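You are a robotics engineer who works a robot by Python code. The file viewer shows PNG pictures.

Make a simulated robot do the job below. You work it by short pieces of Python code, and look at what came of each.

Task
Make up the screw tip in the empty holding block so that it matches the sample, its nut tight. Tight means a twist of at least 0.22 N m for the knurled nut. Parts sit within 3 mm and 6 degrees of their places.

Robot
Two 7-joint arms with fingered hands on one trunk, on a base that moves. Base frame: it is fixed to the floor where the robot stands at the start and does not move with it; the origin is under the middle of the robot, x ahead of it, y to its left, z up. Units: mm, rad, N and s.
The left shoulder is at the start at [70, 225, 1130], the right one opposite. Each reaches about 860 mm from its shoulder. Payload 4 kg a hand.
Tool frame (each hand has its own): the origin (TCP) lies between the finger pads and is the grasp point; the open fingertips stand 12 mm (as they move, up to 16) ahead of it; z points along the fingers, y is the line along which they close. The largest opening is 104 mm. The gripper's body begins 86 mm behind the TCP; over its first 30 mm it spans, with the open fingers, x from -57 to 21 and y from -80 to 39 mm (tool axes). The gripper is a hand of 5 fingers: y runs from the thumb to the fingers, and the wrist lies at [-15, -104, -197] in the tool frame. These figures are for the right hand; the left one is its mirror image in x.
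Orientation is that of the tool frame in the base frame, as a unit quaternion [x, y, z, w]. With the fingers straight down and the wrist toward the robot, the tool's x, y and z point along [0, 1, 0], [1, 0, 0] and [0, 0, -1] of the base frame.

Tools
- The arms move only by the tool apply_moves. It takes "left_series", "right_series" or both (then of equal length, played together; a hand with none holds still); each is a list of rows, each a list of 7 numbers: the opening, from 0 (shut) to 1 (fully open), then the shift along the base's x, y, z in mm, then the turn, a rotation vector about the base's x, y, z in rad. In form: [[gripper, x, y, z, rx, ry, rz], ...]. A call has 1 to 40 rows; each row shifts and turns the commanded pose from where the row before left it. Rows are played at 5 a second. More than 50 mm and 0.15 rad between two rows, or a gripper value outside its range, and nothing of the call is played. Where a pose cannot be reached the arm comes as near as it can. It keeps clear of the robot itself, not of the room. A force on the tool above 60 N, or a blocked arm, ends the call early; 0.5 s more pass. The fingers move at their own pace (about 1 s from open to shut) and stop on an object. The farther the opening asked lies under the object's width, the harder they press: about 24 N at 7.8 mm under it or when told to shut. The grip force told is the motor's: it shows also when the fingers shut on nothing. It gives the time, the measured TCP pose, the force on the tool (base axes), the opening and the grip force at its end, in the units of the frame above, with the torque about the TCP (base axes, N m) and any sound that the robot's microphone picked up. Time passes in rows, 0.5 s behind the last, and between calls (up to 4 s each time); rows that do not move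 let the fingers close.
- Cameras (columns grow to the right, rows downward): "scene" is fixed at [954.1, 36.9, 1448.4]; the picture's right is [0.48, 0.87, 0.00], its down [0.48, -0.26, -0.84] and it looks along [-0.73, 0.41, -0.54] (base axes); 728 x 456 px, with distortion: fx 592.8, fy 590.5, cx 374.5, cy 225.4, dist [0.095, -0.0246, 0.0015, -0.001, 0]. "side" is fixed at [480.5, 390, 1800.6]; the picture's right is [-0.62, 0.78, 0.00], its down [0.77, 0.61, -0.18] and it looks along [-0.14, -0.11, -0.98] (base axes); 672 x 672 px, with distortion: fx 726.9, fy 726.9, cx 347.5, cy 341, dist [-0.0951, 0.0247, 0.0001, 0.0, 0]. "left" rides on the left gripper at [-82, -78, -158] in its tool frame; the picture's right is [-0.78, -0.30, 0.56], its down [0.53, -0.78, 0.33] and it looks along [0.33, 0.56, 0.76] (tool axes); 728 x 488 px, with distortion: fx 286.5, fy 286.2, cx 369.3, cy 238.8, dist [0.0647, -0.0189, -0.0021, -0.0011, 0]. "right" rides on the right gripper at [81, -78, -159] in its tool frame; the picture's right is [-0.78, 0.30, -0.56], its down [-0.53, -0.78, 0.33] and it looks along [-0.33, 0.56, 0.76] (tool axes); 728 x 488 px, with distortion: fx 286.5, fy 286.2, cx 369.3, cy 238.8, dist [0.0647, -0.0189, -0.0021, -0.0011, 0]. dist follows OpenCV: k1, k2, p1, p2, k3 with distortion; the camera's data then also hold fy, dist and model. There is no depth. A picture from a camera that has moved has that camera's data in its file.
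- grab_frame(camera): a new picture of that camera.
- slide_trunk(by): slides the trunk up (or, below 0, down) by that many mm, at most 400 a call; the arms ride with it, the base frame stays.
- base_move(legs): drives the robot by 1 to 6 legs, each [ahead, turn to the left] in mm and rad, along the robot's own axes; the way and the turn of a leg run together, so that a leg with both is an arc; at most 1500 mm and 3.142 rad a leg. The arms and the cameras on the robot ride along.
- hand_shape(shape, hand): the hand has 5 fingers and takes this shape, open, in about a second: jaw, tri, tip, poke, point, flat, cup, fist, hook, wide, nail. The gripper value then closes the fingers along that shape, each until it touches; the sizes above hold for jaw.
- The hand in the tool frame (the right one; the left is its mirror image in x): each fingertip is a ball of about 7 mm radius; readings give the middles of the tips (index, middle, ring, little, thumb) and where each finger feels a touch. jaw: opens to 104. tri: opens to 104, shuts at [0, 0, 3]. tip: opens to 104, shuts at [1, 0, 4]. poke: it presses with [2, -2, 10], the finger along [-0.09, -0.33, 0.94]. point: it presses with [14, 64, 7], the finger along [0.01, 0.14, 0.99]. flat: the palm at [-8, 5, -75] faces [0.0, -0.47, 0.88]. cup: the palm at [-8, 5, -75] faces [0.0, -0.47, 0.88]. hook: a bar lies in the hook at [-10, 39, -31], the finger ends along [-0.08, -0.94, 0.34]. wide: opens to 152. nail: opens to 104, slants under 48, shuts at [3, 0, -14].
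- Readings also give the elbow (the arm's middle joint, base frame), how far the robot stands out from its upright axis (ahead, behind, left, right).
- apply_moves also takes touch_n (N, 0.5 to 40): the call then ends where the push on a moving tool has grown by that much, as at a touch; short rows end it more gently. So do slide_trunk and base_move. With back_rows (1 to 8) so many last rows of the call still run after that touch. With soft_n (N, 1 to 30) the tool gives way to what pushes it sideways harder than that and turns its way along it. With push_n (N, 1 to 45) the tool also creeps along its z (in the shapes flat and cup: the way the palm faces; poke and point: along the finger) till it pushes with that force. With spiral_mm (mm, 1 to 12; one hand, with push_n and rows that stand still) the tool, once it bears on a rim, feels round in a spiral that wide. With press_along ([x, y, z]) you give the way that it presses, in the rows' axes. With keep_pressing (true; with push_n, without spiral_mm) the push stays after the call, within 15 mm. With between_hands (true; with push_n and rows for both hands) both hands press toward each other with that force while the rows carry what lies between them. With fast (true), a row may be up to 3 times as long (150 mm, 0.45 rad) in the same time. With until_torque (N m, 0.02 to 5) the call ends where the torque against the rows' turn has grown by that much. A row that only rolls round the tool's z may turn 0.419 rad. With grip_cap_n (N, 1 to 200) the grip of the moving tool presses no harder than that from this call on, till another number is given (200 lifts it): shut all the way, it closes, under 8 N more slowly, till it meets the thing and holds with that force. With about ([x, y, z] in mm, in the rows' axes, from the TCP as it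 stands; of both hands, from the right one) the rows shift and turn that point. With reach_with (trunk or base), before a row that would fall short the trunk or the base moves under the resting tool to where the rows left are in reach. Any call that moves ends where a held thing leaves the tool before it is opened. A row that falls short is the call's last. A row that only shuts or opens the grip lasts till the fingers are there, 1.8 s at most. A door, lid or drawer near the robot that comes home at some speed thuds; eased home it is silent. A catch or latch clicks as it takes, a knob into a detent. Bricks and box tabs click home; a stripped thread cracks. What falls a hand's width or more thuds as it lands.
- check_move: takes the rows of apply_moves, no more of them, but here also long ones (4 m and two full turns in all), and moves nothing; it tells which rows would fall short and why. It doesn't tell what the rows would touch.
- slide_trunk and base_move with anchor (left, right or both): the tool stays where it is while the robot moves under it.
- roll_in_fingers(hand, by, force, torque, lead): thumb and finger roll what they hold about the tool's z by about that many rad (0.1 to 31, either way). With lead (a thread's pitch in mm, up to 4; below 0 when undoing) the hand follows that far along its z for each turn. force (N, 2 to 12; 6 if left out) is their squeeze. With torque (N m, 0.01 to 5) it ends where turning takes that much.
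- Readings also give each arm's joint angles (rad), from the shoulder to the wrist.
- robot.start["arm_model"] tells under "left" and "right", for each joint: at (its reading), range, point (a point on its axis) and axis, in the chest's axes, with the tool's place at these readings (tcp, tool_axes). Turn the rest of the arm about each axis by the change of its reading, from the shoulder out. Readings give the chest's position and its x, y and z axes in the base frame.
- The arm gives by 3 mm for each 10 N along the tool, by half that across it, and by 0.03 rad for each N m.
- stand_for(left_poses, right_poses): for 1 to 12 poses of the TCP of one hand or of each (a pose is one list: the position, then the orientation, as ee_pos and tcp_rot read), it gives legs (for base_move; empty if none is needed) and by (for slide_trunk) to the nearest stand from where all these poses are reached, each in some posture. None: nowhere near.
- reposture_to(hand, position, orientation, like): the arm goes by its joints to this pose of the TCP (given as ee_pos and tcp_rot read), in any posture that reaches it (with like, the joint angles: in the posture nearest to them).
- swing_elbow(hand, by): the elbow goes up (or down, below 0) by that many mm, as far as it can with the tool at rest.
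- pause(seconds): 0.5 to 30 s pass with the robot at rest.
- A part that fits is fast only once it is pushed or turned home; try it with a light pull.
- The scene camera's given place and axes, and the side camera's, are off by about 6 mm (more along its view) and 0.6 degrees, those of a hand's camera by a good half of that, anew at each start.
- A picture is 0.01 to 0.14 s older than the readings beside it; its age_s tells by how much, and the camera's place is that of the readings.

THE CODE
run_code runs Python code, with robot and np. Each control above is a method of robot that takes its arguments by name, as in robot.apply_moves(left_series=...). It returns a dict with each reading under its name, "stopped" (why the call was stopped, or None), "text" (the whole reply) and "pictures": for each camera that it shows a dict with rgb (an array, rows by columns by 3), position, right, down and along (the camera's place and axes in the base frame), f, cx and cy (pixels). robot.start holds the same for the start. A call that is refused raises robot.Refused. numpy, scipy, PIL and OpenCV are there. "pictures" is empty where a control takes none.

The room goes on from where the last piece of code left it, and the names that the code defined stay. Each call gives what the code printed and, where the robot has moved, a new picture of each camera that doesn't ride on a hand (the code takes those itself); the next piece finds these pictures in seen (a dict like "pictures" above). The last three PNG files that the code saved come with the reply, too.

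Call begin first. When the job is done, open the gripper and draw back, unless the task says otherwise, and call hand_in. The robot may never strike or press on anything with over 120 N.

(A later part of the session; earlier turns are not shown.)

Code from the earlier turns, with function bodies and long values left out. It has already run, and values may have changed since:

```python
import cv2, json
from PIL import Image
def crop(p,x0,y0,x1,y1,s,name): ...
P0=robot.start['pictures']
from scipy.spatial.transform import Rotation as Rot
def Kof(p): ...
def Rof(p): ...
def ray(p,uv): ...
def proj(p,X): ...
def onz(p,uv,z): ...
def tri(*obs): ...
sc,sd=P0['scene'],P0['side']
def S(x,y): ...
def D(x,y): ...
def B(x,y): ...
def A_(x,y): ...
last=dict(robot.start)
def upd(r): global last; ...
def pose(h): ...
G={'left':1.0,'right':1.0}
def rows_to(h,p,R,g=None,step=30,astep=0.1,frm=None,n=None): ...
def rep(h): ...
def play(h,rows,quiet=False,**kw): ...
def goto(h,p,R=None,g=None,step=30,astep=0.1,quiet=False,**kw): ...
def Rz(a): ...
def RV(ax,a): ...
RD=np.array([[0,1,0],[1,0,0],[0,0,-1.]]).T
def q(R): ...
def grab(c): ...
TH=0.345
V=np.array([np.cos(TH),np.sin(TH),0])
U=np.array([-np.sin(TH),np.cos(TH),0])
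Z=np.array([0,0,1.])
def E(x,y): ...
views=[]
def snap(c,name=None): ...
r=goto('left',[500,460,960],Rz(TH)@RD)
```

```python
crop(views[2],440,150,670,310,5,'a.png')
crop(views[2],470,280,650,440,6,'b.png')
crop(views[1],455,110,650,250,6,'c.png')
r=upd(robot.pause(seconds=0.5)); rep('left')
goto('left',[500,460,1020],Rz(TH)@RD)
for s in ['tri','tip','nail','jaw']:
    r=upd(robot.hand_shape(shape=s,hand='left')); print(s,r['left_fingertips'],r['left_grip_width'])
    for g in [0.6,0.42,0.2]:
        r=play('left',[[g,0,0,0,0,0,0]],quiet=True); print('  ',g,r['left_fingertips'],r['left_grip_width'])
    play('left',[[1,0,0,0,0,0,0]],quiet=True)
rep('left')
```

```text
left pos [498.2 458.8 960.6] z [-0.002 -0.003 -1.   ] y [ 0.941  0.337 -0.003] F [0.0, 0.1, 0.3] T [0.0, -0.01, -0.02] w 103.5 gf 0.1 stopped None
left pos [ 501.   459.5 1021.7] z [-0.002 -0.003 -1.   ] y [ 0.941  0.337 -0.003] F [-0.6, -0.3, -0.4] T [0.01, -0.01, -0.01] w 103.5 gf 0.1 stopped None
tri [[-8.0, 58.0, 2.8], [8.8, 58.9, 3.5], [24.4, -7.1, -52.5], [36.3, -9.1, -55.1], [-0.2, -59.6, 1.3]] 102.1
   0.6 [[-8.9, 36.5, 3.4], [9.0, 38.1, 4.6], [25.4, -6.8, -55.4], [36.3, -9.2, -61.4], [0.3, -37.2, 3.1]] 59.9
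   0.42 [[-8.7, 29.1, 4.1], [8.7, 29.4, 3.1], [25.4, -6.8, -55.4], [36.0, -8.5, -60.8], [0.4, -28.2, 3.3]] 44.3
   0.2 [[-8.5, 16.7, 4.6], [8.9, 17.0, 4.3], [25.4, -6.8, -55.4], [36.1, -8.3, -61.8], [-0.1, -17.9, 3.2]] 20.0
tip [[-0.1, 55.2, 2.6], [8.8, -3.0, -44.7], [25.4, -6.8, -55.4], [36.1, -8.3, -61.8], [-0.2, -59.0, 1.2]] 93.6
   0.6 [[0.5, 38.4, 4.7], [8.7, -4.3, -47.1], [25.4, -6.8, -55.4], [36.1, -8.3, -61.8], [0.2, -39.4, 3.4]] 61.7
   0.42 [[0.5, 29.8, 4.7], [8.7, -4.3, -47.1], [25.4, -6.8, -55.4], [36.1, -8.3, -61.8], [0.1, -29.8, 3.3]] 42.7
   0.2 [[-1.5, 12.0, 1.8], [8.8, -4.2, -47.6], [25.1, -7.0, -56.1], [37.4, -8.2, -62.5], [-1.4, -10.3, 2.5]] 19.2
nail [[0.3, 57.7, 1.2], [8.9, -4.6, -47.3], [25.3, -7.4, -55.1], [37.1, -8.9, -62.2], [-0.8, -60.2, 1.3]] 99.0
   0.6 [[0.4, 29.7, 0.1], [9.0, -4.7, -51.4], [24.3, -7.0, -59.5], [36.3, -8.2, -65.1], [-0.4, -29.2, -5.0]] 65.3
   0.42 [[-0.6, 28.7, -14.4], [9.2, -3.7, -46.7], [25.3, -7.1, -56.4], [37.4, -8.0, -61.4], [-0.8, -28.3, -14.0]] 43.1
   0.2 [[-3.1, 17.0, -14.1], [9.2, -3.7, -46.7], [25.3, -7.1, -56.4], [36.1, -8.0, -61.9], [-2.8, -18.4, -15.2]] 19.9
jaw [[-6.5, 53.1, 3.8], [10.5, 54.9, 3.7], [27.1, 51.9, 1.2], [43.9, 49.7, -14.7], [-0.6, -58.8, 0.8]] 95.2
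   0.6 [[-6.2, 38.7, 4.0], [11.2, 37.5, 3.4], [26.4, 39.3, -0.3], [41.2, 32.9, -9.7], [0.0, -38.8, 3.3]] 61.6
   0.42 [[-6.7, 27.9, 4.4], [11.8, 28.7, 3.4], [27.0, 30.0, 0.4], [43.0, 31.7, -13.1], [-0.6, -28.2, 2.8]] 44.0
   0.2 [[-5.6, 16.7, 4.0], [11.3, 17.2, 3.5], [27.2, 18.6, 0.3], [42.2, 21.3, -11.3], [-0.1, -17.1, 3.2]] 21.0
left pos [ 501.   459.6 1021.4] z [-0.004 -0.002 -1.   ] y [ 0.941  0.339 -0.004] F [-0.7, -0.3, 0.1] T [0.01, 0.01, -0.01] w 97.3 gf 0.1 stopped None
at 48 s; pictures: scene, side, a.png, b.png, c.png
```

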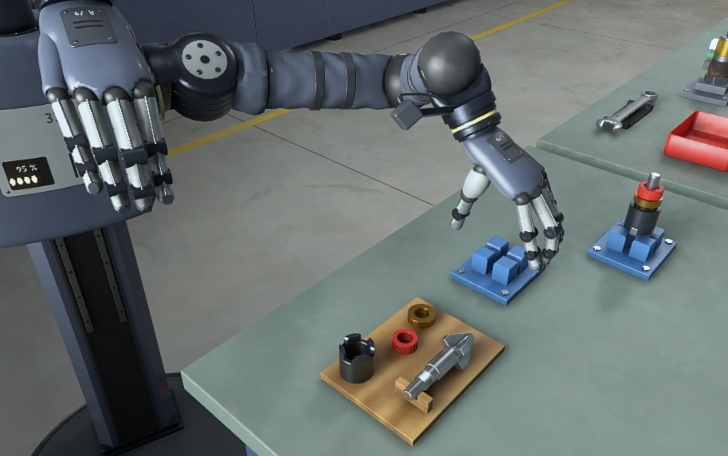

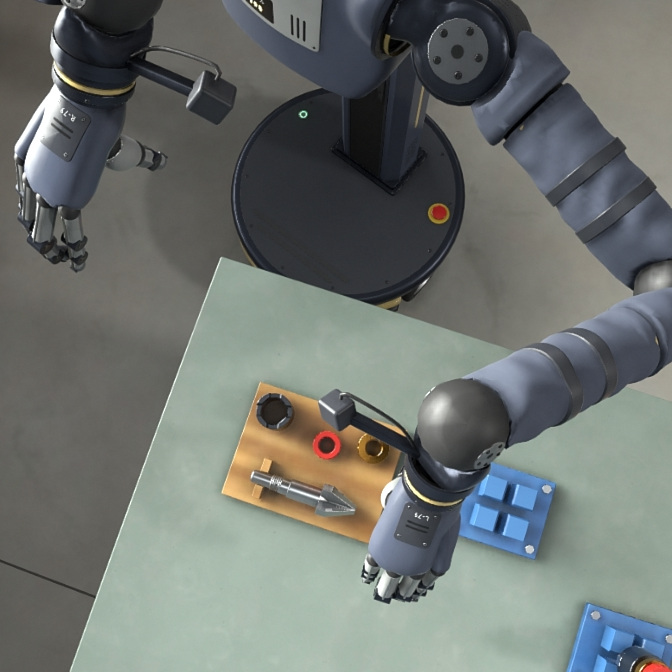

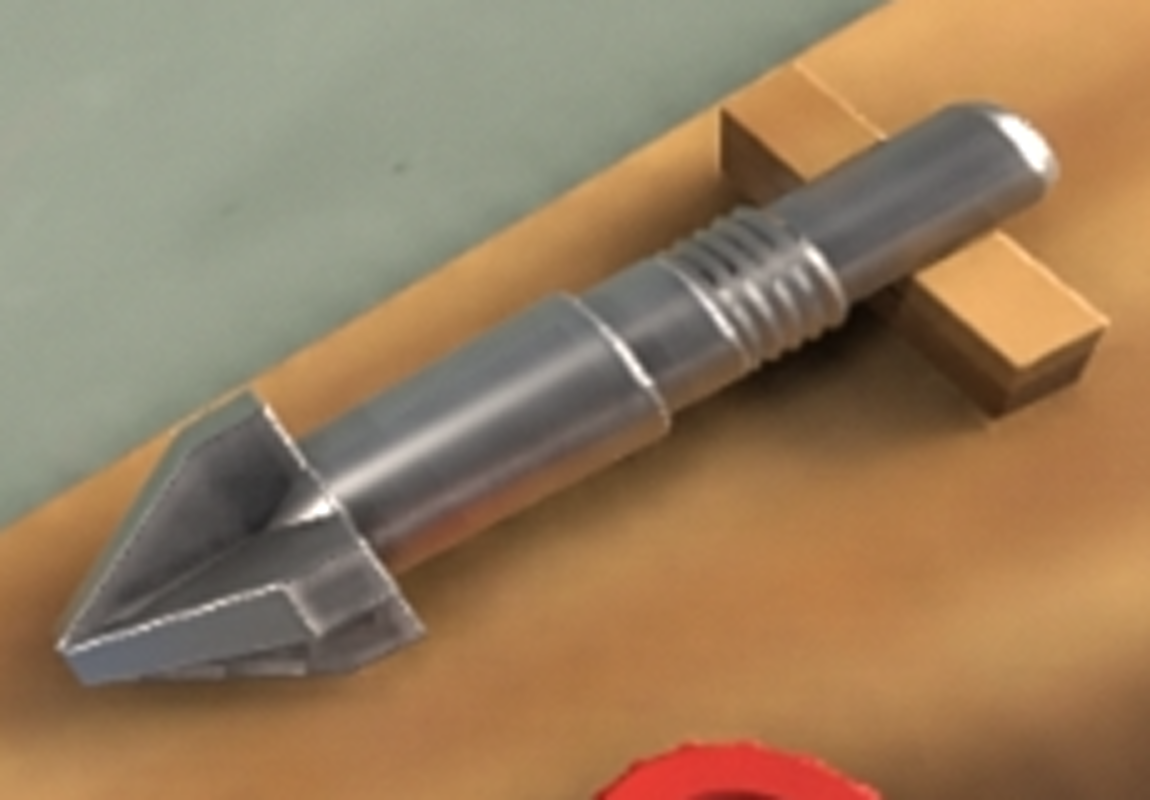

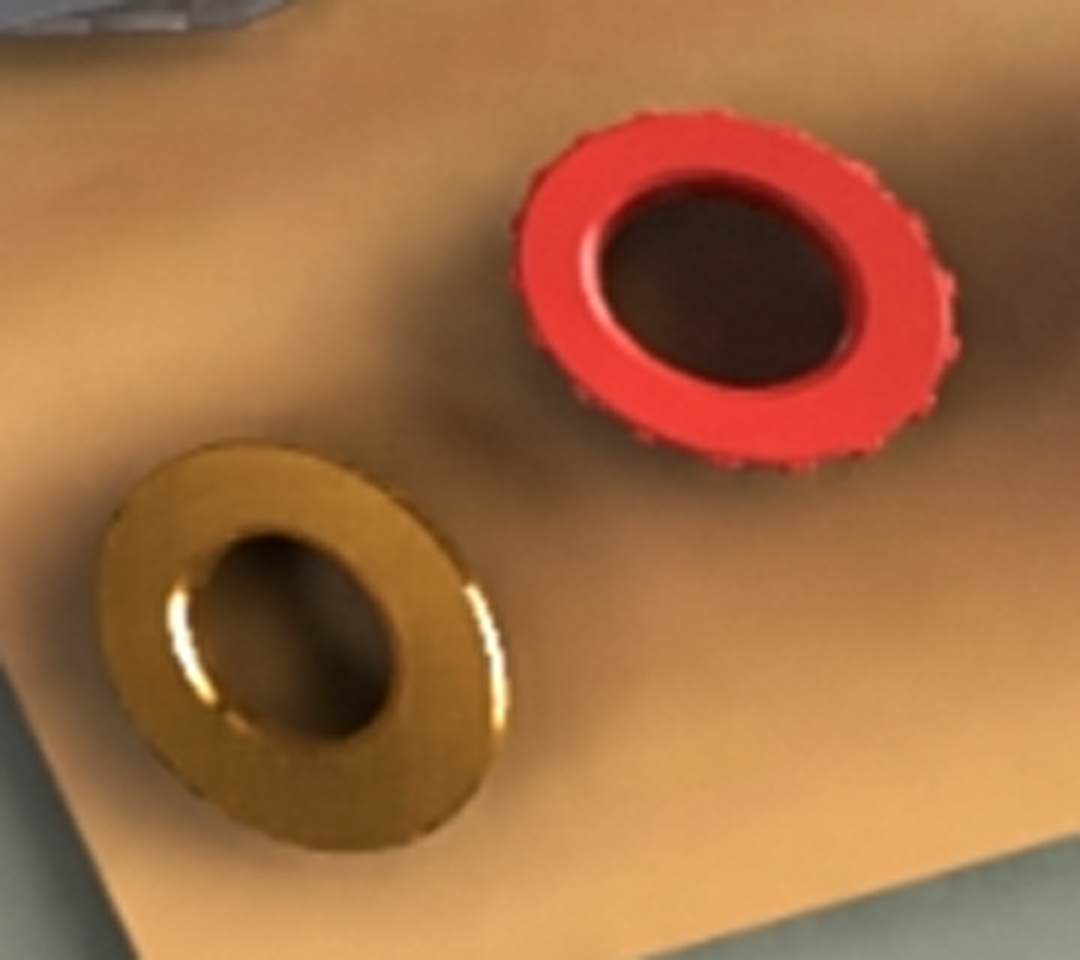

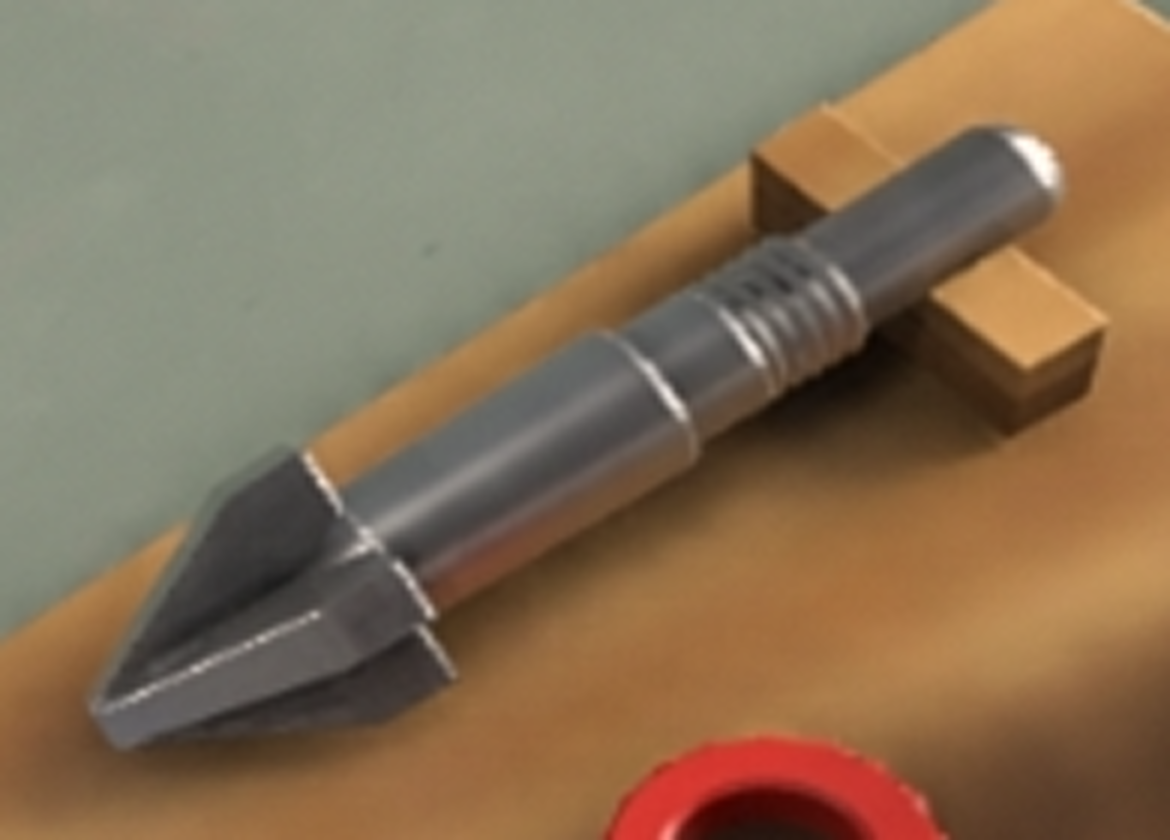

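```python
def settle(h,p,R,tol=0.6,n=2,**kw):
    for i in range(n):
        p1,R1=pose(h)
        if np.linalg.norm(p1-p)<tol and np.linalg.norm(Rot.from_matrix(R@R1.T).as_rotvec())<0.004: break
        goto(h,p,R,quiet=True,**kw)
    rep(h)
BC=np.array([398.3,566,918.]); SC=np.array([455,793,918.])
play('left',[[1,0,0,0,0,0,0]]*3,quiet=True)
def look(h,p,R,name=None):
    goto(h,p,R,quiet=True); upd(robot.pause(seconds=0.5)); rep(h); return snap(h,name)
look('left',BC+U*85+V*30+Z*65,Rz(TH)@RD,'a.png')
R1=Rz(TH+1.0)@RD
look('left',BC+R1[:,0]*80+R1[:,1]*20+Z*65,R1,'b.png')
R1=Rz(TH-0.7)@RD
look('left',BC+R1[:,0]*80+R1[:,1]*0+Z*80,R1,'c.png')
for hd in [0.3,0.6,0.9]:
    R1=Rz(TH+hd)@RV([0,1,0],-0.95)@RD
    p=SC+R1[:,0]*105+Z*65
    print(hd,p,R1[:,2],robot.check_move(left_series=rows_to('left',p,R1,step=100,astep=0.3))['text'])
```

```text
left pos [397.4 658.5 979.3] z [ 0.006  0.001 -1.   ] y [0.94  0.341 0.006] F [0.4, -0.4, -0.4] T [0.04, -0.05, 0.02] w 97.3 gf 0.0 stopped None
left pos [324.2 602.  983.3] z [-0.004  0.004 -1.   ] y [0.23  0.973 0.004] F [-0.5, 0.7, 0.2] T [-0.02, -0.02, 0.02] w 97.3 gf 0.0 stopped None
left pos [427.5 639.5 999.1] z [-0.005 -0.003 -1.   ] y [ 0.937 -0.348 -0.003] F [-0.4, 0.4, -0.2] T [0.01, 0.02, -0.02] w 97.3 gf 0.0 stopped None
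0.3 [391.874 876.905 983.   ] [ 0.65   0.489 -0.582] every row is in reach
left fingertips at the last pose, as now bent (base frame): [[424.0, 895.0, 1029.0], [414.0, 909.0, 1029.0], [402.0, 921.0, 1032.0], [379.0, 923.0, 1041.0], [364.0, 857.0, 934.0]]
0.6 [369.898 854.503 983.   ] [ 0.476  0.659 -0.582] every row is in reach
left fingertips at the last pose, as now bent (base frame): [[395.0, 881.0, 1029.0], [382.0, 892.0, 1029.0], [366.0, 899.0, 1031.0], [344.0, 895.0, 1041.0], [349.0, 827.0, 934.0]]
0.9 [355.523 826.607 983.   ] [ 0.26   0.771 -0.582] every row is in reach
left fingertips at the last pose, as now bent (base frame): [[372.0, 860.0, 1029.0], [356.0, 866.0, 1029.0], [339.0, 869.0, 1032.0], [319.0, 858.0, 1041.0], [344.0, 795.0, 934.0]]
at 66 s; pictures: scene, side, a.png, b.png, c.png
```

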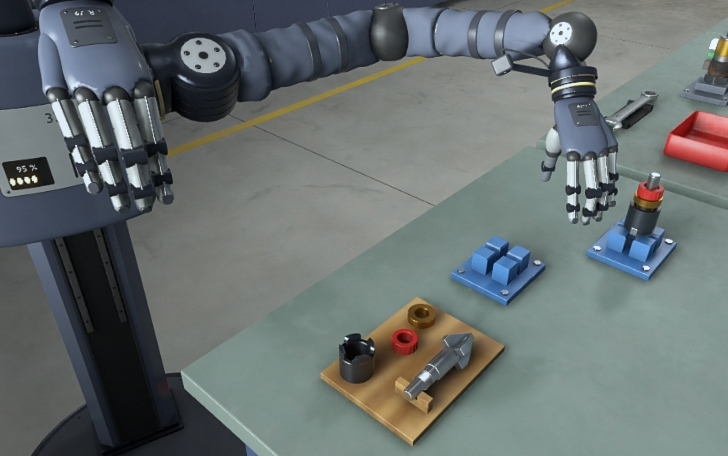

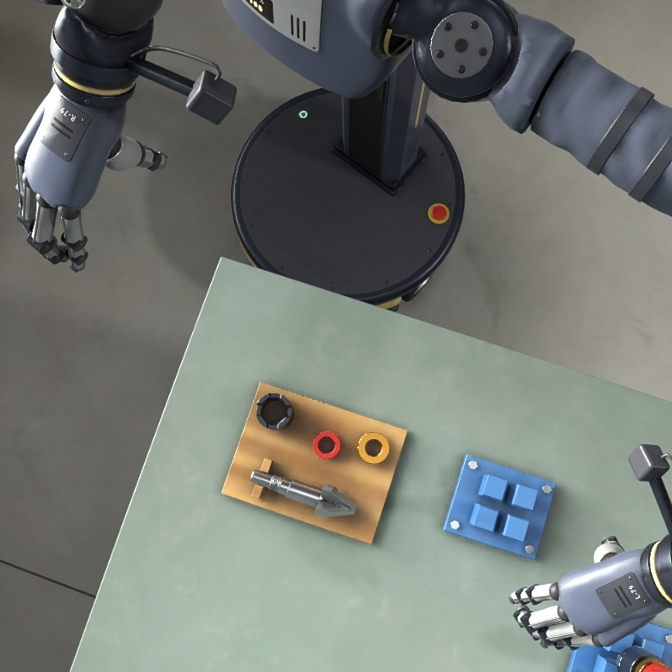

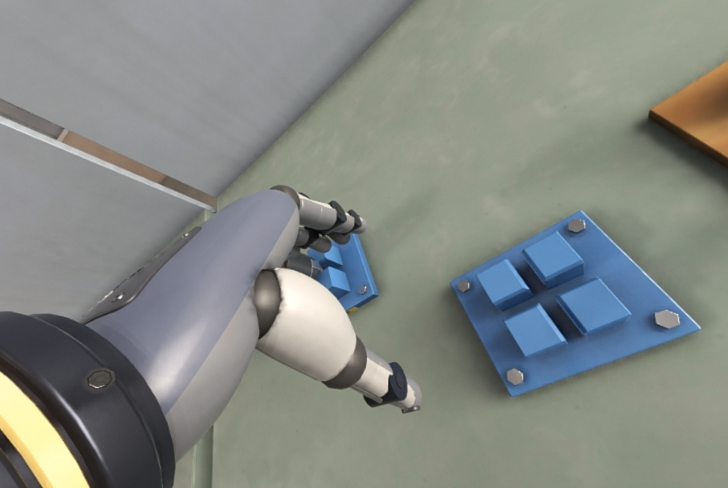

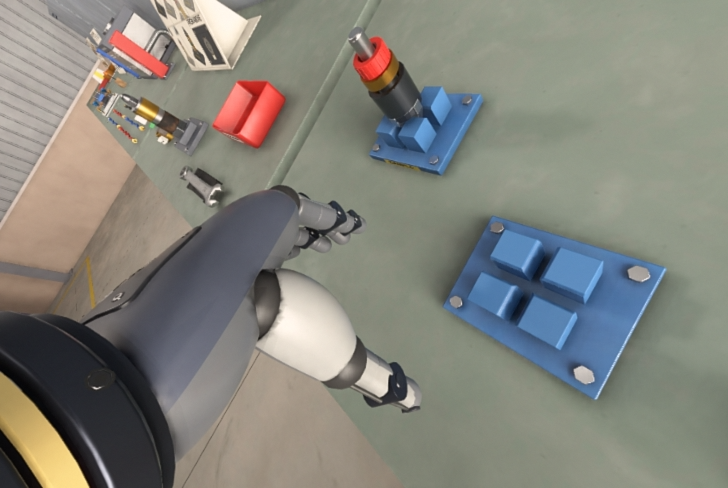

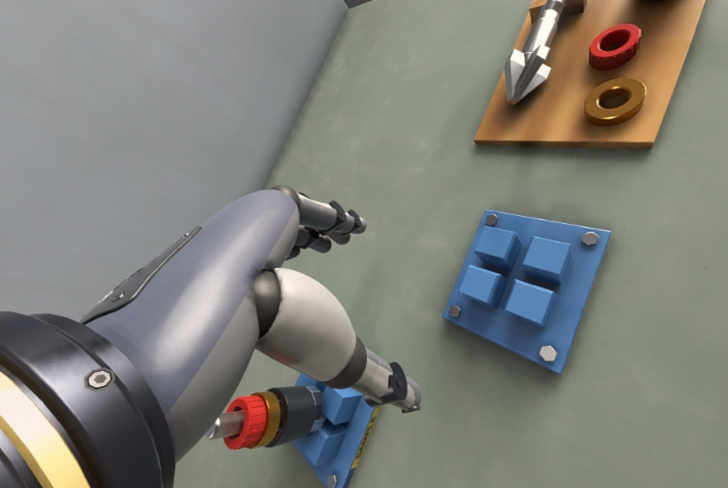

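```python
print('table end',onz(sc,(535,147),877),'bin',onz(sc,(665,152),877),'wrench',onz(sc,(600,127),877))
goto('left',[410,630,1110],Rz(TH)@RD)
R1=Rz(TH+0.3)@RV([0,1,0],-0.95)@RD
p=SC+R1[:,0]*105+Z*65
goto('left',p+Z*130,R1); print(last['left_elbow'],last['left_joint angles'])
look('left',p+Z*40,R1,'a.png'); print(last['left_elbow'],last['left_joint angles'])
```

```text
table end [ 77.156 927.761 877.   ] bin [ 231.973 1147.066  877.   ] wrench [  68.755 1130.741  877.   ]
left pos [ 409.5  631.8 1110.8] z [ 0.002  0.006 -1.   ] y [0.941 0.337 0.004] F [-1.1, -0.1, 0.1] T [0.02, 0.01, 0.02] w 97.3 gf 0.2 stopped None
left pos [ 392.2  876.1 1114. ] z [ 0.65   0.487 -0.583] y [0.465 0.352 0.813] F [-0.4, -0.1, -0.2] T [-0.01, -0.01, 0.01] w 97.3 gf 0.1 stopped None
[-16.4, 542.5, 1109.9] [1.784, 1.906, -1.62, 1.216, 1.922, -0.108, -0.463]
left pos [ 387.3  877.6 1021.2] z [ 0.65   0.487 -0.583] y [0.465 0.352 0.813] F [0.3, 0.3, -0.9] T [-0.01, 0.0, -0.02] w 97.7 gf 0.1 stopped None
[-6.1, 527.2, 1022.2] [2.44, 2.037, -2.094, 1.197, 2.016, -0.157, -0.867]
at 76 s; pictures: scene, side, a.png
```

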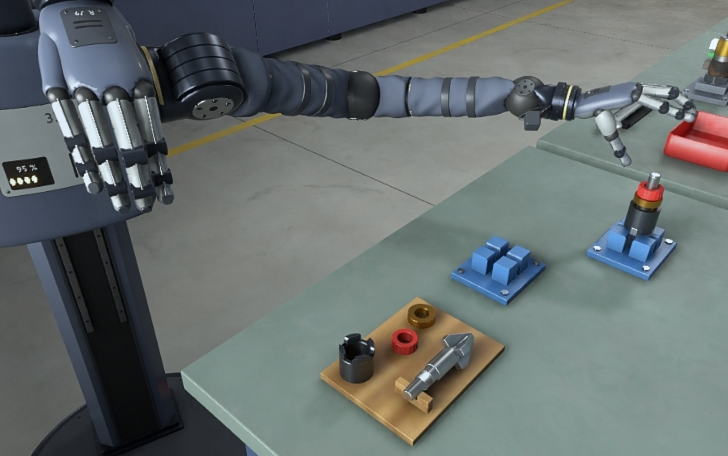

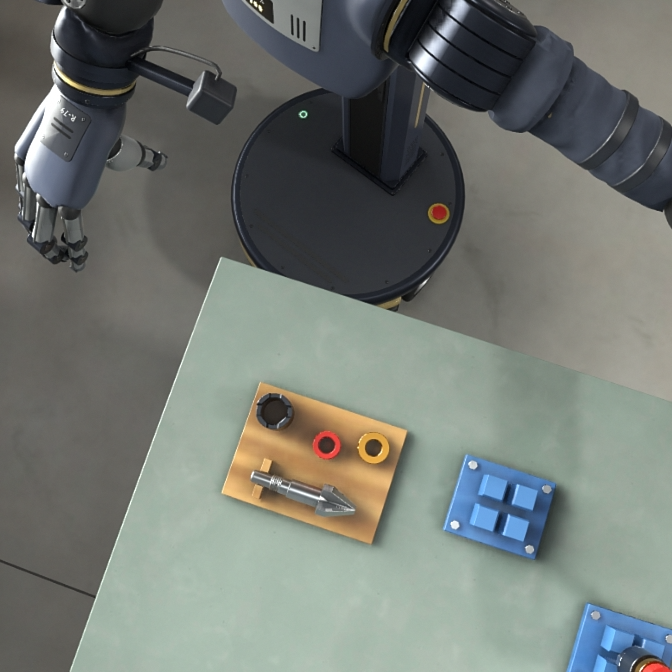

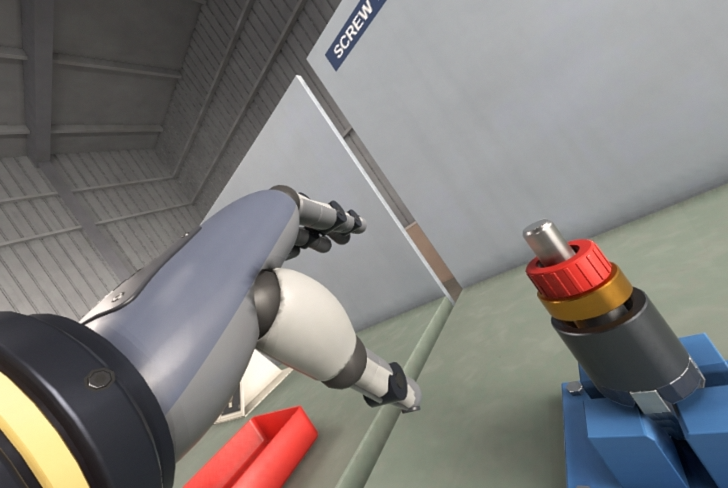

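```python
def rect(p,X,half=60,size=900,up=Z,name=None,halfy=None):
    o=np.array(p['position'],float); a=np.array(X,float)-o; d=np.linalg.norm(a); a/=d
    rt=np.cross(a,up); rt/=np.linalg.norm(rt); dn=np.cross(a,rt)
    f=size/2/half*d
    sy=size if halfy is None else int(size*halfy/half)
    xs,ys=np.meshgrid(np.arange(size)-size/2,np.arange(sy)-sy/2)
    Rv=np.array([rt,dn,a])
    Kv=np.array([[f,0,size/2],[0,f,sy/2],[0,0,1]])
    mx,my=cv2.initUndistortRectifyMap(Kof(p),np.array(p['dist'],float),Rv@Rof(p).T,Kv,(size,sy),cv2.CV_32FC1)
    im=cv2.remap(p['rgb'],mx,my,cv2.INTER_CUBIC)
    v=dict(rgb=im,position=o,right=rt,down=dn,along=a,f=f,fy=f,cx=size/2,cy=sy/2,dist=np.zeros(5))
    if name: Image.fromarray(im).save(name)
    return v
look('left',p+Z*0-R1[:,0]*10,R1,'a.png'); print(last['left_elbow'],last['left_joint angles'],last['chest position'])
sv=rect(views[-1],[455,793,965],70,1000,name='b.png')
sv2=rect(views[-2],[455,793,965],70,1000,name='c.png')
```

```text
left pos [398.3 866.9 983.3] z [ 0.65   0.487 -0.583] y [0.465 0.352 0.813] F [0.4, -0.8, -0.5] T [0.0, -0.03, -0.02] w 97.7 gf 0.1 stopped None
[2.3, 521.7, 992.5] [2.613, 2.105, -2.222, 1.197, 2.005, -0.147, -0.969] [0.6, 0.1, 1130.6]
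at 81 s; pictures: scene, side, a.png, b.png, c.png
```

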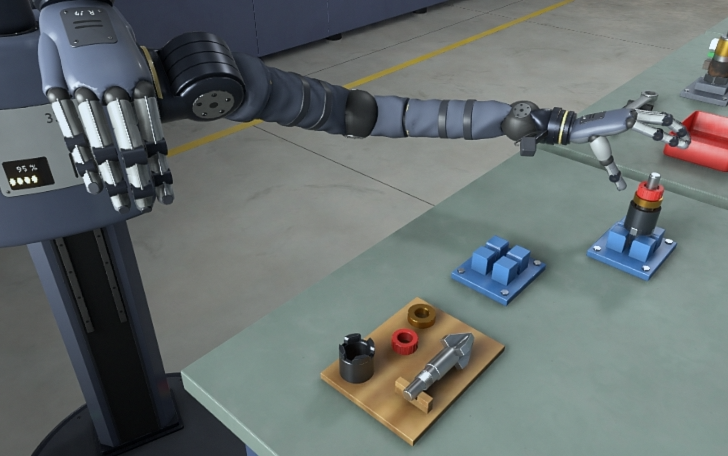

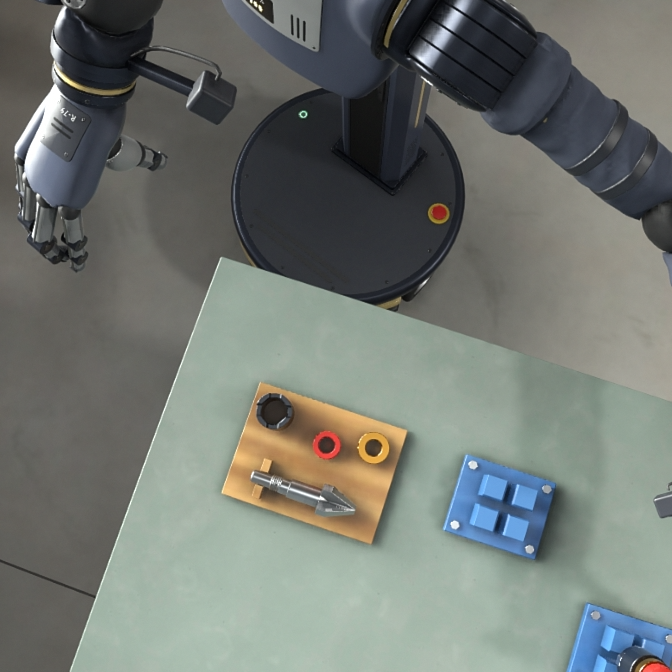

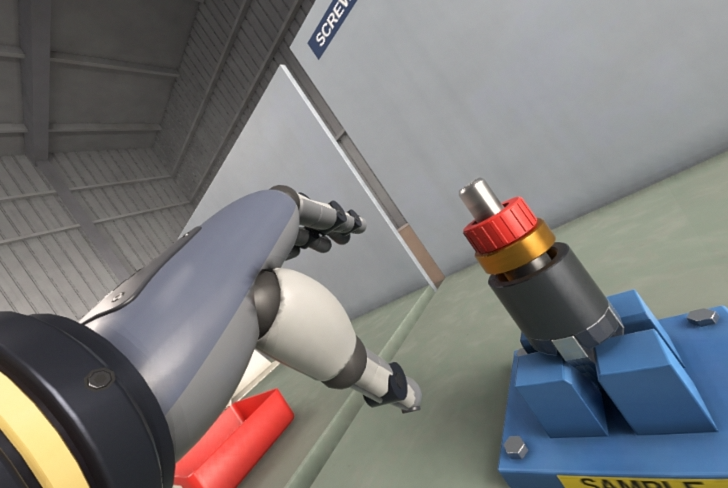

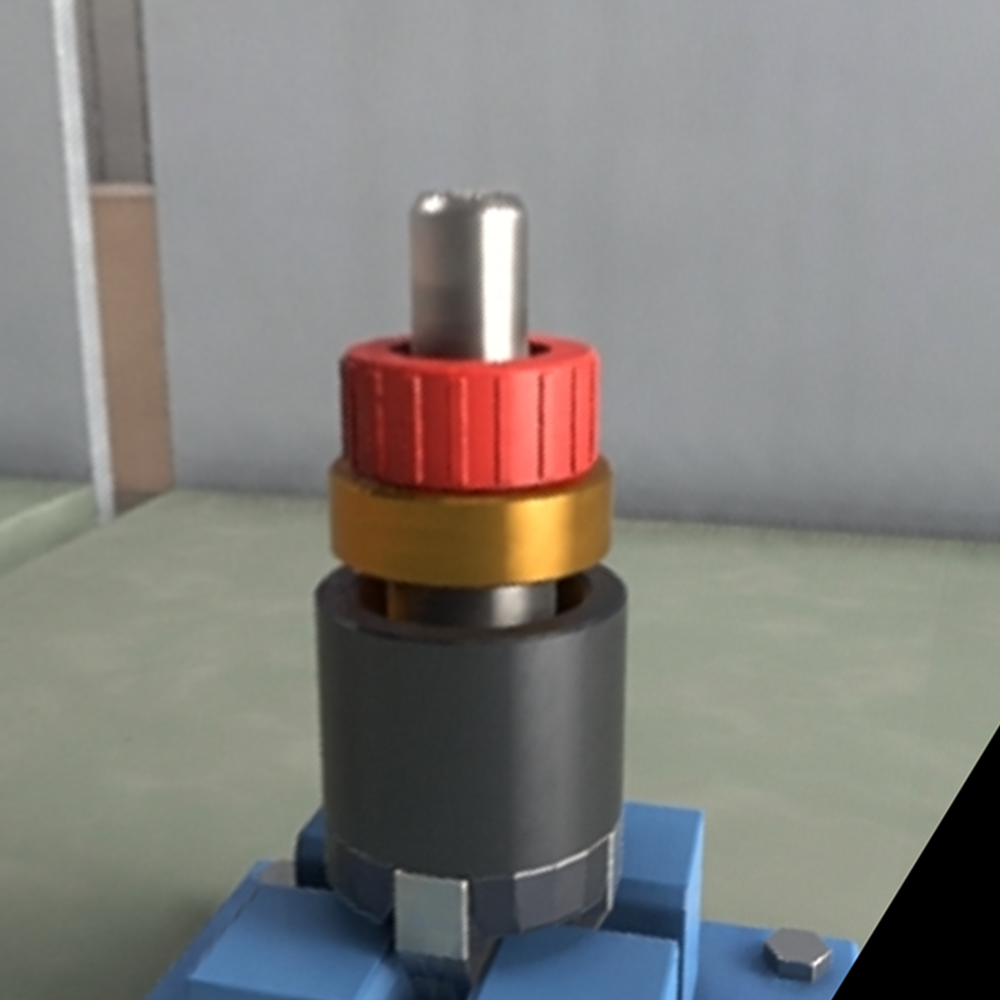

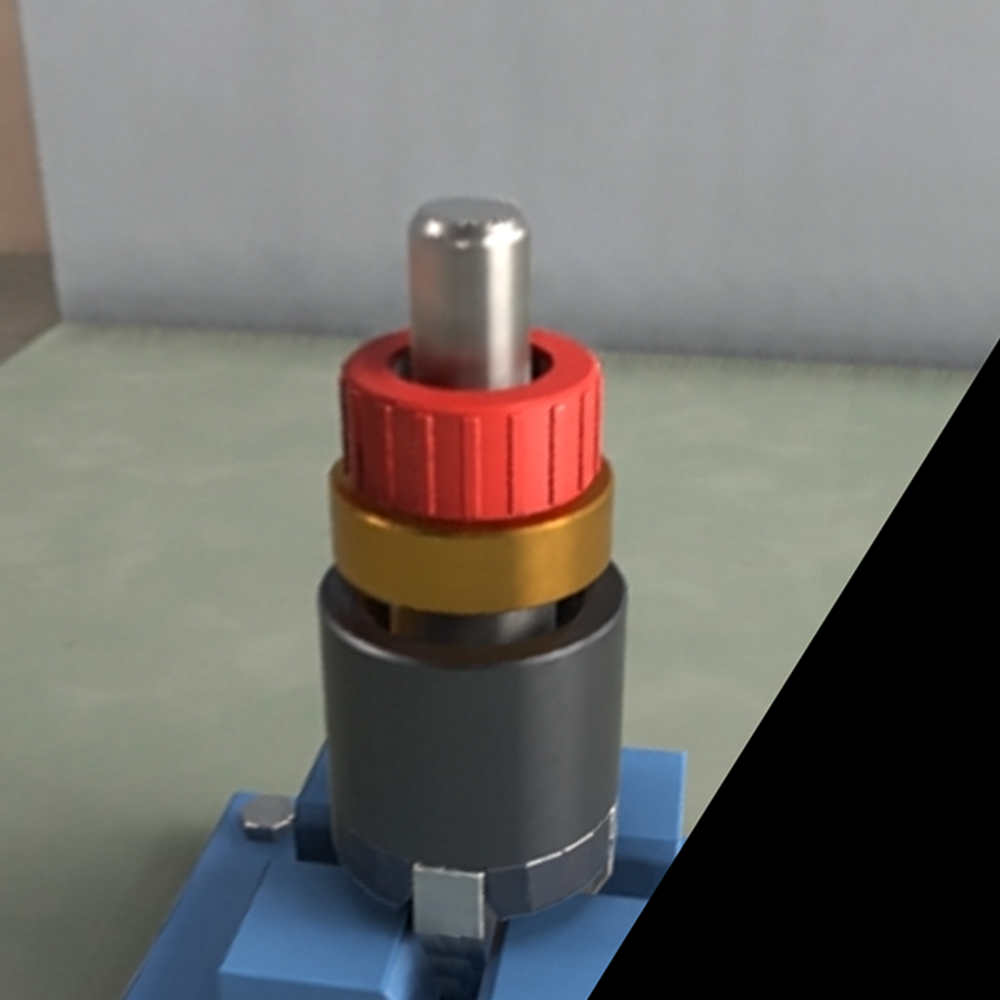

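```python
goto('left',p+Z*140,R1)
goto('left',[360,640,1130],Rz(TH)@RD)
TC=np.array([497,350,885.])
for yaw,off,name in [(TH,np.array([-70,10,125]),'a.png'),(TH+0.8,np.array([-80,20,110]),'b.png'),(TH+0.4,np.array([-110,0,80]),'c.png')]:
    R2=Rz(yaw)@RD
    pp=TC+R2[:,0]*off[0]+R2[:,1]*off[1]+Z*off[2]
    print(robot.check_move(right_series=rows_to('right',pp,R2,step=100,astep=0.3))['text'])
    look('right',pp,R2,name); print(last['right_elbow'],last['right_joint angles'])
```

```text
left pos [ 392.7  877.8 1119.9] z [ 0.652  0.493 -0.576] y [0.459 0.348 0.817] F [0.4, -0.5, -0.2] T [-0.01, 0.0, -0.01] w 97.7 gf 0.0 stopped None
left pos [ 360.8  641.1 1136. ] z [-0.006  0.002 -1.   ] y [ 0.942  0.334 -0.005] F [0.2, -0.4, 0.4] T [0.02, 0.02, 0.02] w 97.7 gf 0.1 stopped None
right hand would fall short: row 3 (row 3: the arm would meet the robot's body; short by 48.0 mm and 0.052 rad; no clear posture reaches the last pose from here; it does with the tool turned by [0.244, 0.087, 0.0] rad about the base axes; with reach_with the robot looks for a place from which the rows are in reach)
right fingertips at the last pose, as now bent (base frame): [[582.0, 313.0, 1008.0], [589.0, 298.0, 1007.0], [594.0, 282.0, 1011.0], [598.0, 267.0, 1030.0], [474.0, 268.0, 1008.0]]
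right pos [ 514.4  256.6 1039.5] z [-0.001 -0.002 -1.   ] y [ 0.957  0.29  -0.002] F [0.4, 0.7, 0.3] T [-0.03, -0.01, 0.01] w 103.7 gf 0.1 stopped None
[356.2, -95.8, 1226.4] [1.89, -0.351, -1.606, 1.087, -1.838, 1.328, -1.927]
right hand would fall short: row 1, 2, 3 (row 1: the arm would meet the robot's body; short by 23.0 mm and 0.175 rad; no clear posture reaches the last pose from here; it does with the tool turned by [0.471, -0.227, 0.0] rad about the base axes; with reach_with the robot looks for a place from which the rows are in reach)
right fingertips at the last pose, as now bent (base frame): [[597.0, 389.0, 992.0], [612.0, 383.0, 991.0], [628.0, 376.0, 995.0], [641.0, 368.0, 1014.0], [553.0, 280.0, 993.0]]
right pos [ 524.   268.  1031.9] z [-0.001 -0.002 -1.   ] y [ 0.911  0.413 -0.002] F [-0.4, -0.2, 0.3] T [-0.01, -0.03, -0.04] w 103.7 gf 0.0 stopped None
[361.8, -91.9, 1210.6] [1.845, -0.361, -1.58, 1.021, -1.843, 1.258, -2.105]
every row is in reach
right fingertips at the last pose, as now bent (base frame): [[611.0, 313.0, 962.0], [623.0, 302.0, 961.0], [635.0, 289.0, 965.0], [644.0, 277.0, 984.0], [529.0, 229.0, 963.0]]
right pos [572.6 269.5 964.1] z [ 0.005  0.002 -1.   ] y [0.733 0.68  0.005] F [0.8, -0.9, -0.7] T [-0.01, -0.01, -0.01] w 103.7 gf 0.0 stopped None
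[369.7, -92.2, 1153.2] [1.653, -0.353, -1.592, 0.834, -1.789, 1.005, -2.616]
at 99 s; pictures: scene, side, a.png, b.png, c.png
```

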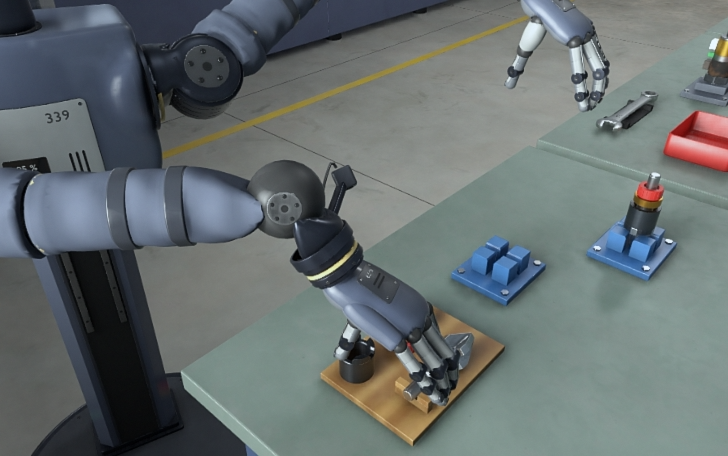

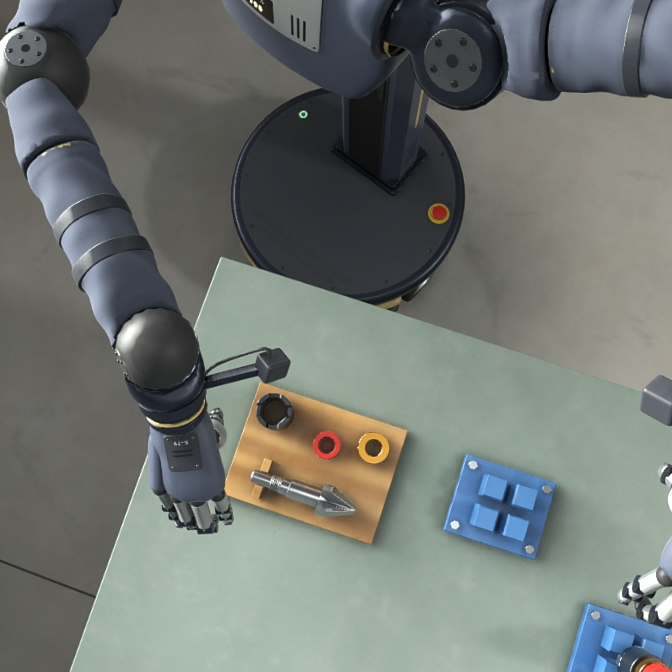

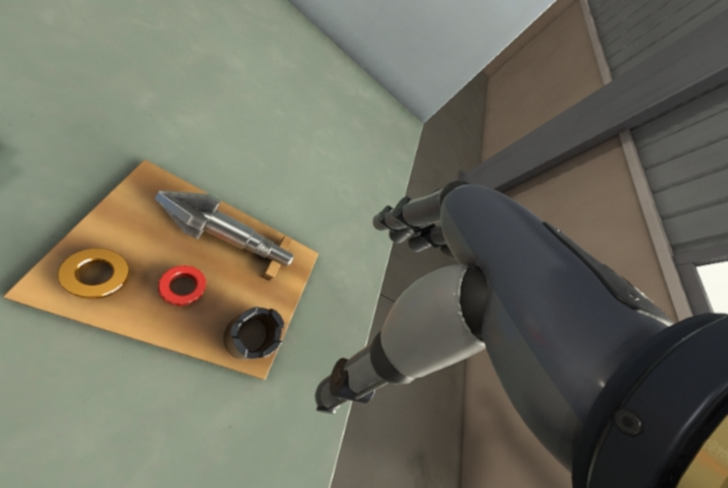

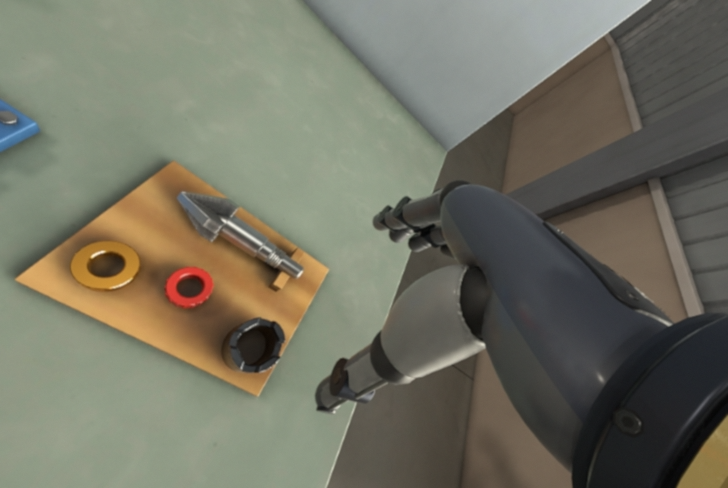

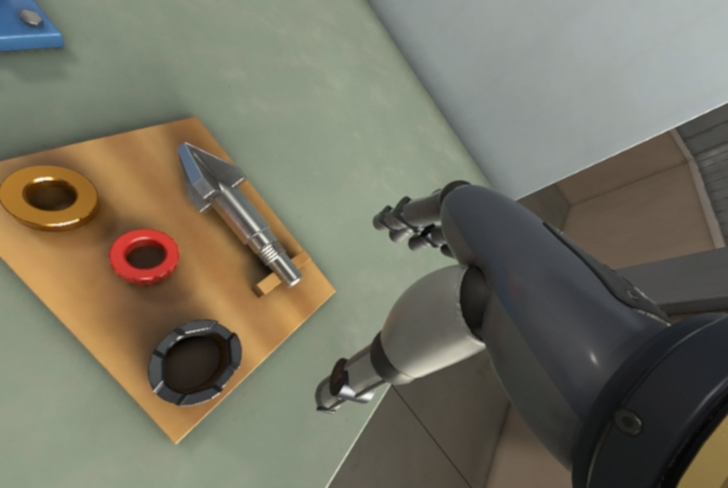

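```python
goto('right',[540,230,1060],Rz(0.3)@RD)
goto('right',[440,-40,1190],RD)
goto('left',[360,400,1180],RD)
print('yellow line',onz(sc,(240,125),0),onz(sc,(540,12),0),'machine',onz(sc,(330,42),0))
r=upd(robot.base_move(legs=[[0,TH+np.pi/2+0.03],[255,0],[0,-np.pi/2-0.03]]))
print(r['text'])
```

```text
right pos [ 542.1  230.6 1060.9] z [-0.003 -0.    -1.   ] y [ 0.956  0.294 -0.003] F [-0.4, 0.5, 0.2] T [-0.02, -0.01, 0.01] w 103.7 gf 0.1 stopped None
right pos [ 435.7  -41.7 1188. ] z [ 0.004  0.001 -1.   ] y [1.    0.01  0.004] F [-0.4, 0.4, -0.3] T [0.02, 0.01, -0.03] w 103.7 gf 0.1 stopped None
left pos [ 358.1  397.3 1179.4] z [-0.003  0.003 -1.   ] y [ 1.     0.004 -0.003] F [0.8, -0.5, 0.7] T [0.0, -0.04, 0.0] w 97.7 gf 0.1 stopped None
yellow line [-2364.122   950.882     0.   ] [-3574.287  4395.665     0.   ] machine [-3683.248  2177.345     0.   ]
time: 118.5
left_ee_pos: [149.8, 720.7, 1180.1]
left_tcp_rot: [0.598, 0.801, -0.002, 0.0]
left_force: [-0.3, -0.6, -0.6]
left_torque: [0.01, 0.03, -0.01]
left_grip_width: 97.7
left_grasp_force: 0.0
left_shape: jaw
left_fingertips: [[-6.0, 58.3, 2.4], [11.0, 58.8, 3.7], [27.9, 59.7, -0.6], [43.2, 56.5, -19.4], [0.0, -60.0, 1.1]]
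left_joint angles: [0.641, 2.309, -0.201, 2.075, 2.19, -1.096, 0.278]
left_elbow: [-257.3, 680.4, 1319.0]
right_ee_pos: [348.5, 323.2, 1186.9]
right_tcp_rot: [0.599, 0.801, 0.002, -0.001]
right_force: [0.6, 0.5, -0.2]
right_torque: [0.0, -0.03, -0.01]
right_grip_width: 103.7
right_grasp_force: 0.0
right_shape: jaw
right_fingertips: [[6.0, 58.0, 3.0], [-10.5, 59.6, 3.9], [-27.5, 59.5, -0.3], [-43.3, 56.5, -19.5], [0.4, -59.0, 1.9]]
right_joint angles: [2.162, 0.464, -1.363, 1.909, -1.559, 1.756, -1.7]
right_elbow: [325.1, -11.0, 1304.7]
trunk travel left (down, up): [-625.0, 315.0]
robot x, y, heading: [-84.2, 240.2, 0.282]
stands out: [513.0, 270.0, 547.0, 421.0]
chest position: [-82.3, 238.8, 1128.8]
chest axes: [[0.9597, 0.281, -0.0002], [-0.281, 0.9597, 0.0], [0.0002, 0.0, 1.0]]
at 119 s; pictures: scene, side
```

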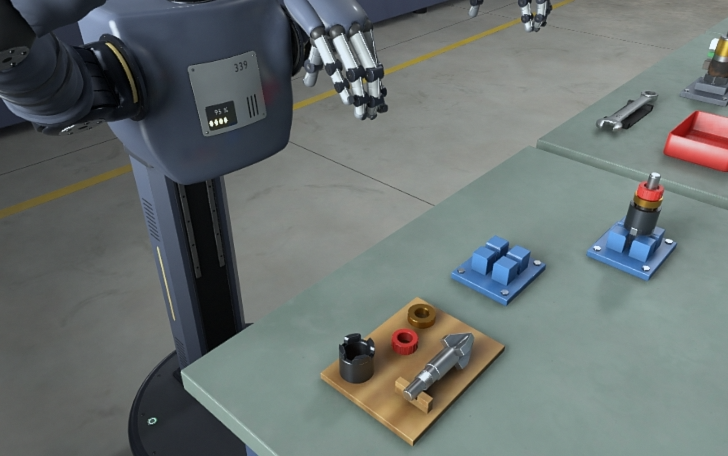

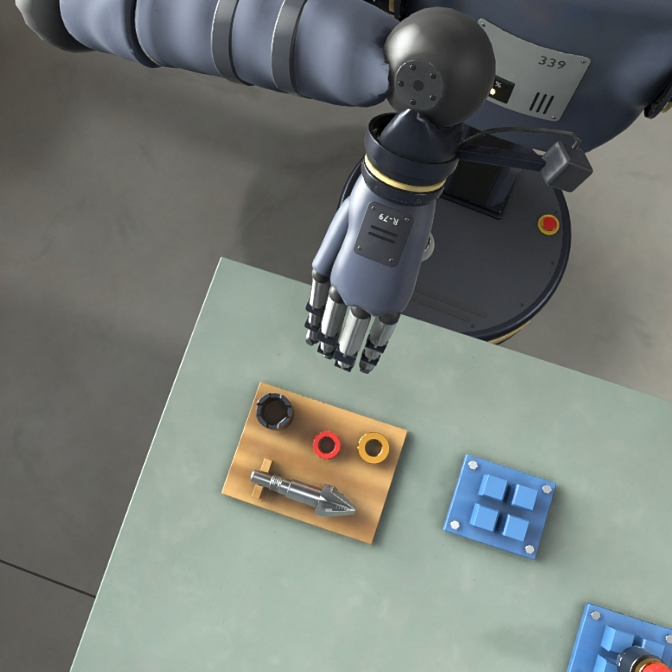

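```python
def ok(h,p,R,frm=None,verbose=True):
    t=robot.check_move(**{h+'_series':rows_to(h,p,R,step=60,astep=0.2)})['text']
    good=t.startswith('every row is in reach')
    if not good and verbose: print('NOT OK',t.split('\n')[0])
    return good
def go(h,p,R=None,**kw):
    if R is None: R=pose(h)[1]
    if not ok(h,p,R): raise RuntimeError('unreachable')
    return goto(h,p,R,**kw)
def look(h,p,R,name=None):
    go(h,p,R,quiet=True); upd(robot.pause(seconds=0.5)); rep(h); return snap(h,name)
n_old=len(views)
for yaw,c,off in [(TH,TC,[-70,10,125]),(TH+0.7,TC,[-90,0,100]),(TH-0.6,TC,[-70,-10,100]),(TH,np.array([479,276,885]),[-70,30,95]),(TH+0.3,np.array([450,470,885]),[-90,0,150])]:
    R2=Rz(yaw)@RD
    look('right',c+R2[:,0]*off[0]+R2[:,1]*off[1]+Z*off[2],R2)
go('right',[480,60,1120],Rz(TH)@RD)
go('left',[330,640,1120],Rz(TH)@RD)
for yaw,c,off in [(TH,BC,[80,30,70]),(TH+0.9,BC,[80,10,70]),(TH-0.7,BC,[60,-10,90]),(TH,np.array([450,450,885]),[70,0,170]),(TH-0.6,TC,[90,10,100]),(TH+0.5,TC,[90,10,100]),(TH,np.array([535,365,885]),[60,20,90])]:
    R2=Rz(yaw)@RD
    look('left',c+R2[:,0]*off[0]+R2[:,1]*off[1]+Z*off[2],R2)
ims=[cv2.resize(v['rgb'],None,fx=.5,fy=.5,interpolation=cv2.INTER_AREA) for v in views[n_old:]]
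Image.fromarray(np.vstack([np.hstack(ims[i:i+3]) for i in range(0,12,3)])).save('a.png')
print(n_old,len(views))
```

```text
right pos [ 532.4  287.1 1011.8] z [-0.002 -0.003 -1.   ] y [ 0.941  0.337 -0.003] F [0.0, -0.1, 0.1] T [-0.03, 0.0, -0.01] w 103.7 gf 0.1 stopped None
NOT OK right hand would fall short: row 4 (row 4: joint 7 at its end (1 is at the shoulder); short by 5.0 mm and 0.07 rad; another posture of the arm reaches the last pose; with reach_with the robot looks for a place from which the rows are in reach)
Traceback (most recent call last):
  File "code12", line 16, in <module>
    look('right',c+R2[:,0]*off[0]+R2[:,1]*off[1]+Z*off[2],R2)
    ~~~~^^^^^^^^^^^^^^^^^^^^^^^^^^^^^^^^^^^^^^^^^^^^^^^^^^^^^
  File "code12", line 12, in look
    go(h,p,R,quiet=True); upd(robot.pause(seconds=0.5)); rep(h); return snap(h,name)
    ~~^^^^^^^^^^^^^^^^^^
  File "code12", line 9, in go
    if not ok(h,p,R): raise RuntimeError('unreachable')
                      ^^^^^^^^^^^^^^^^^^^^^^^^^^^^^^^^^
RuntimeError: unreachable
at 125 s; pictures: scene, side
```

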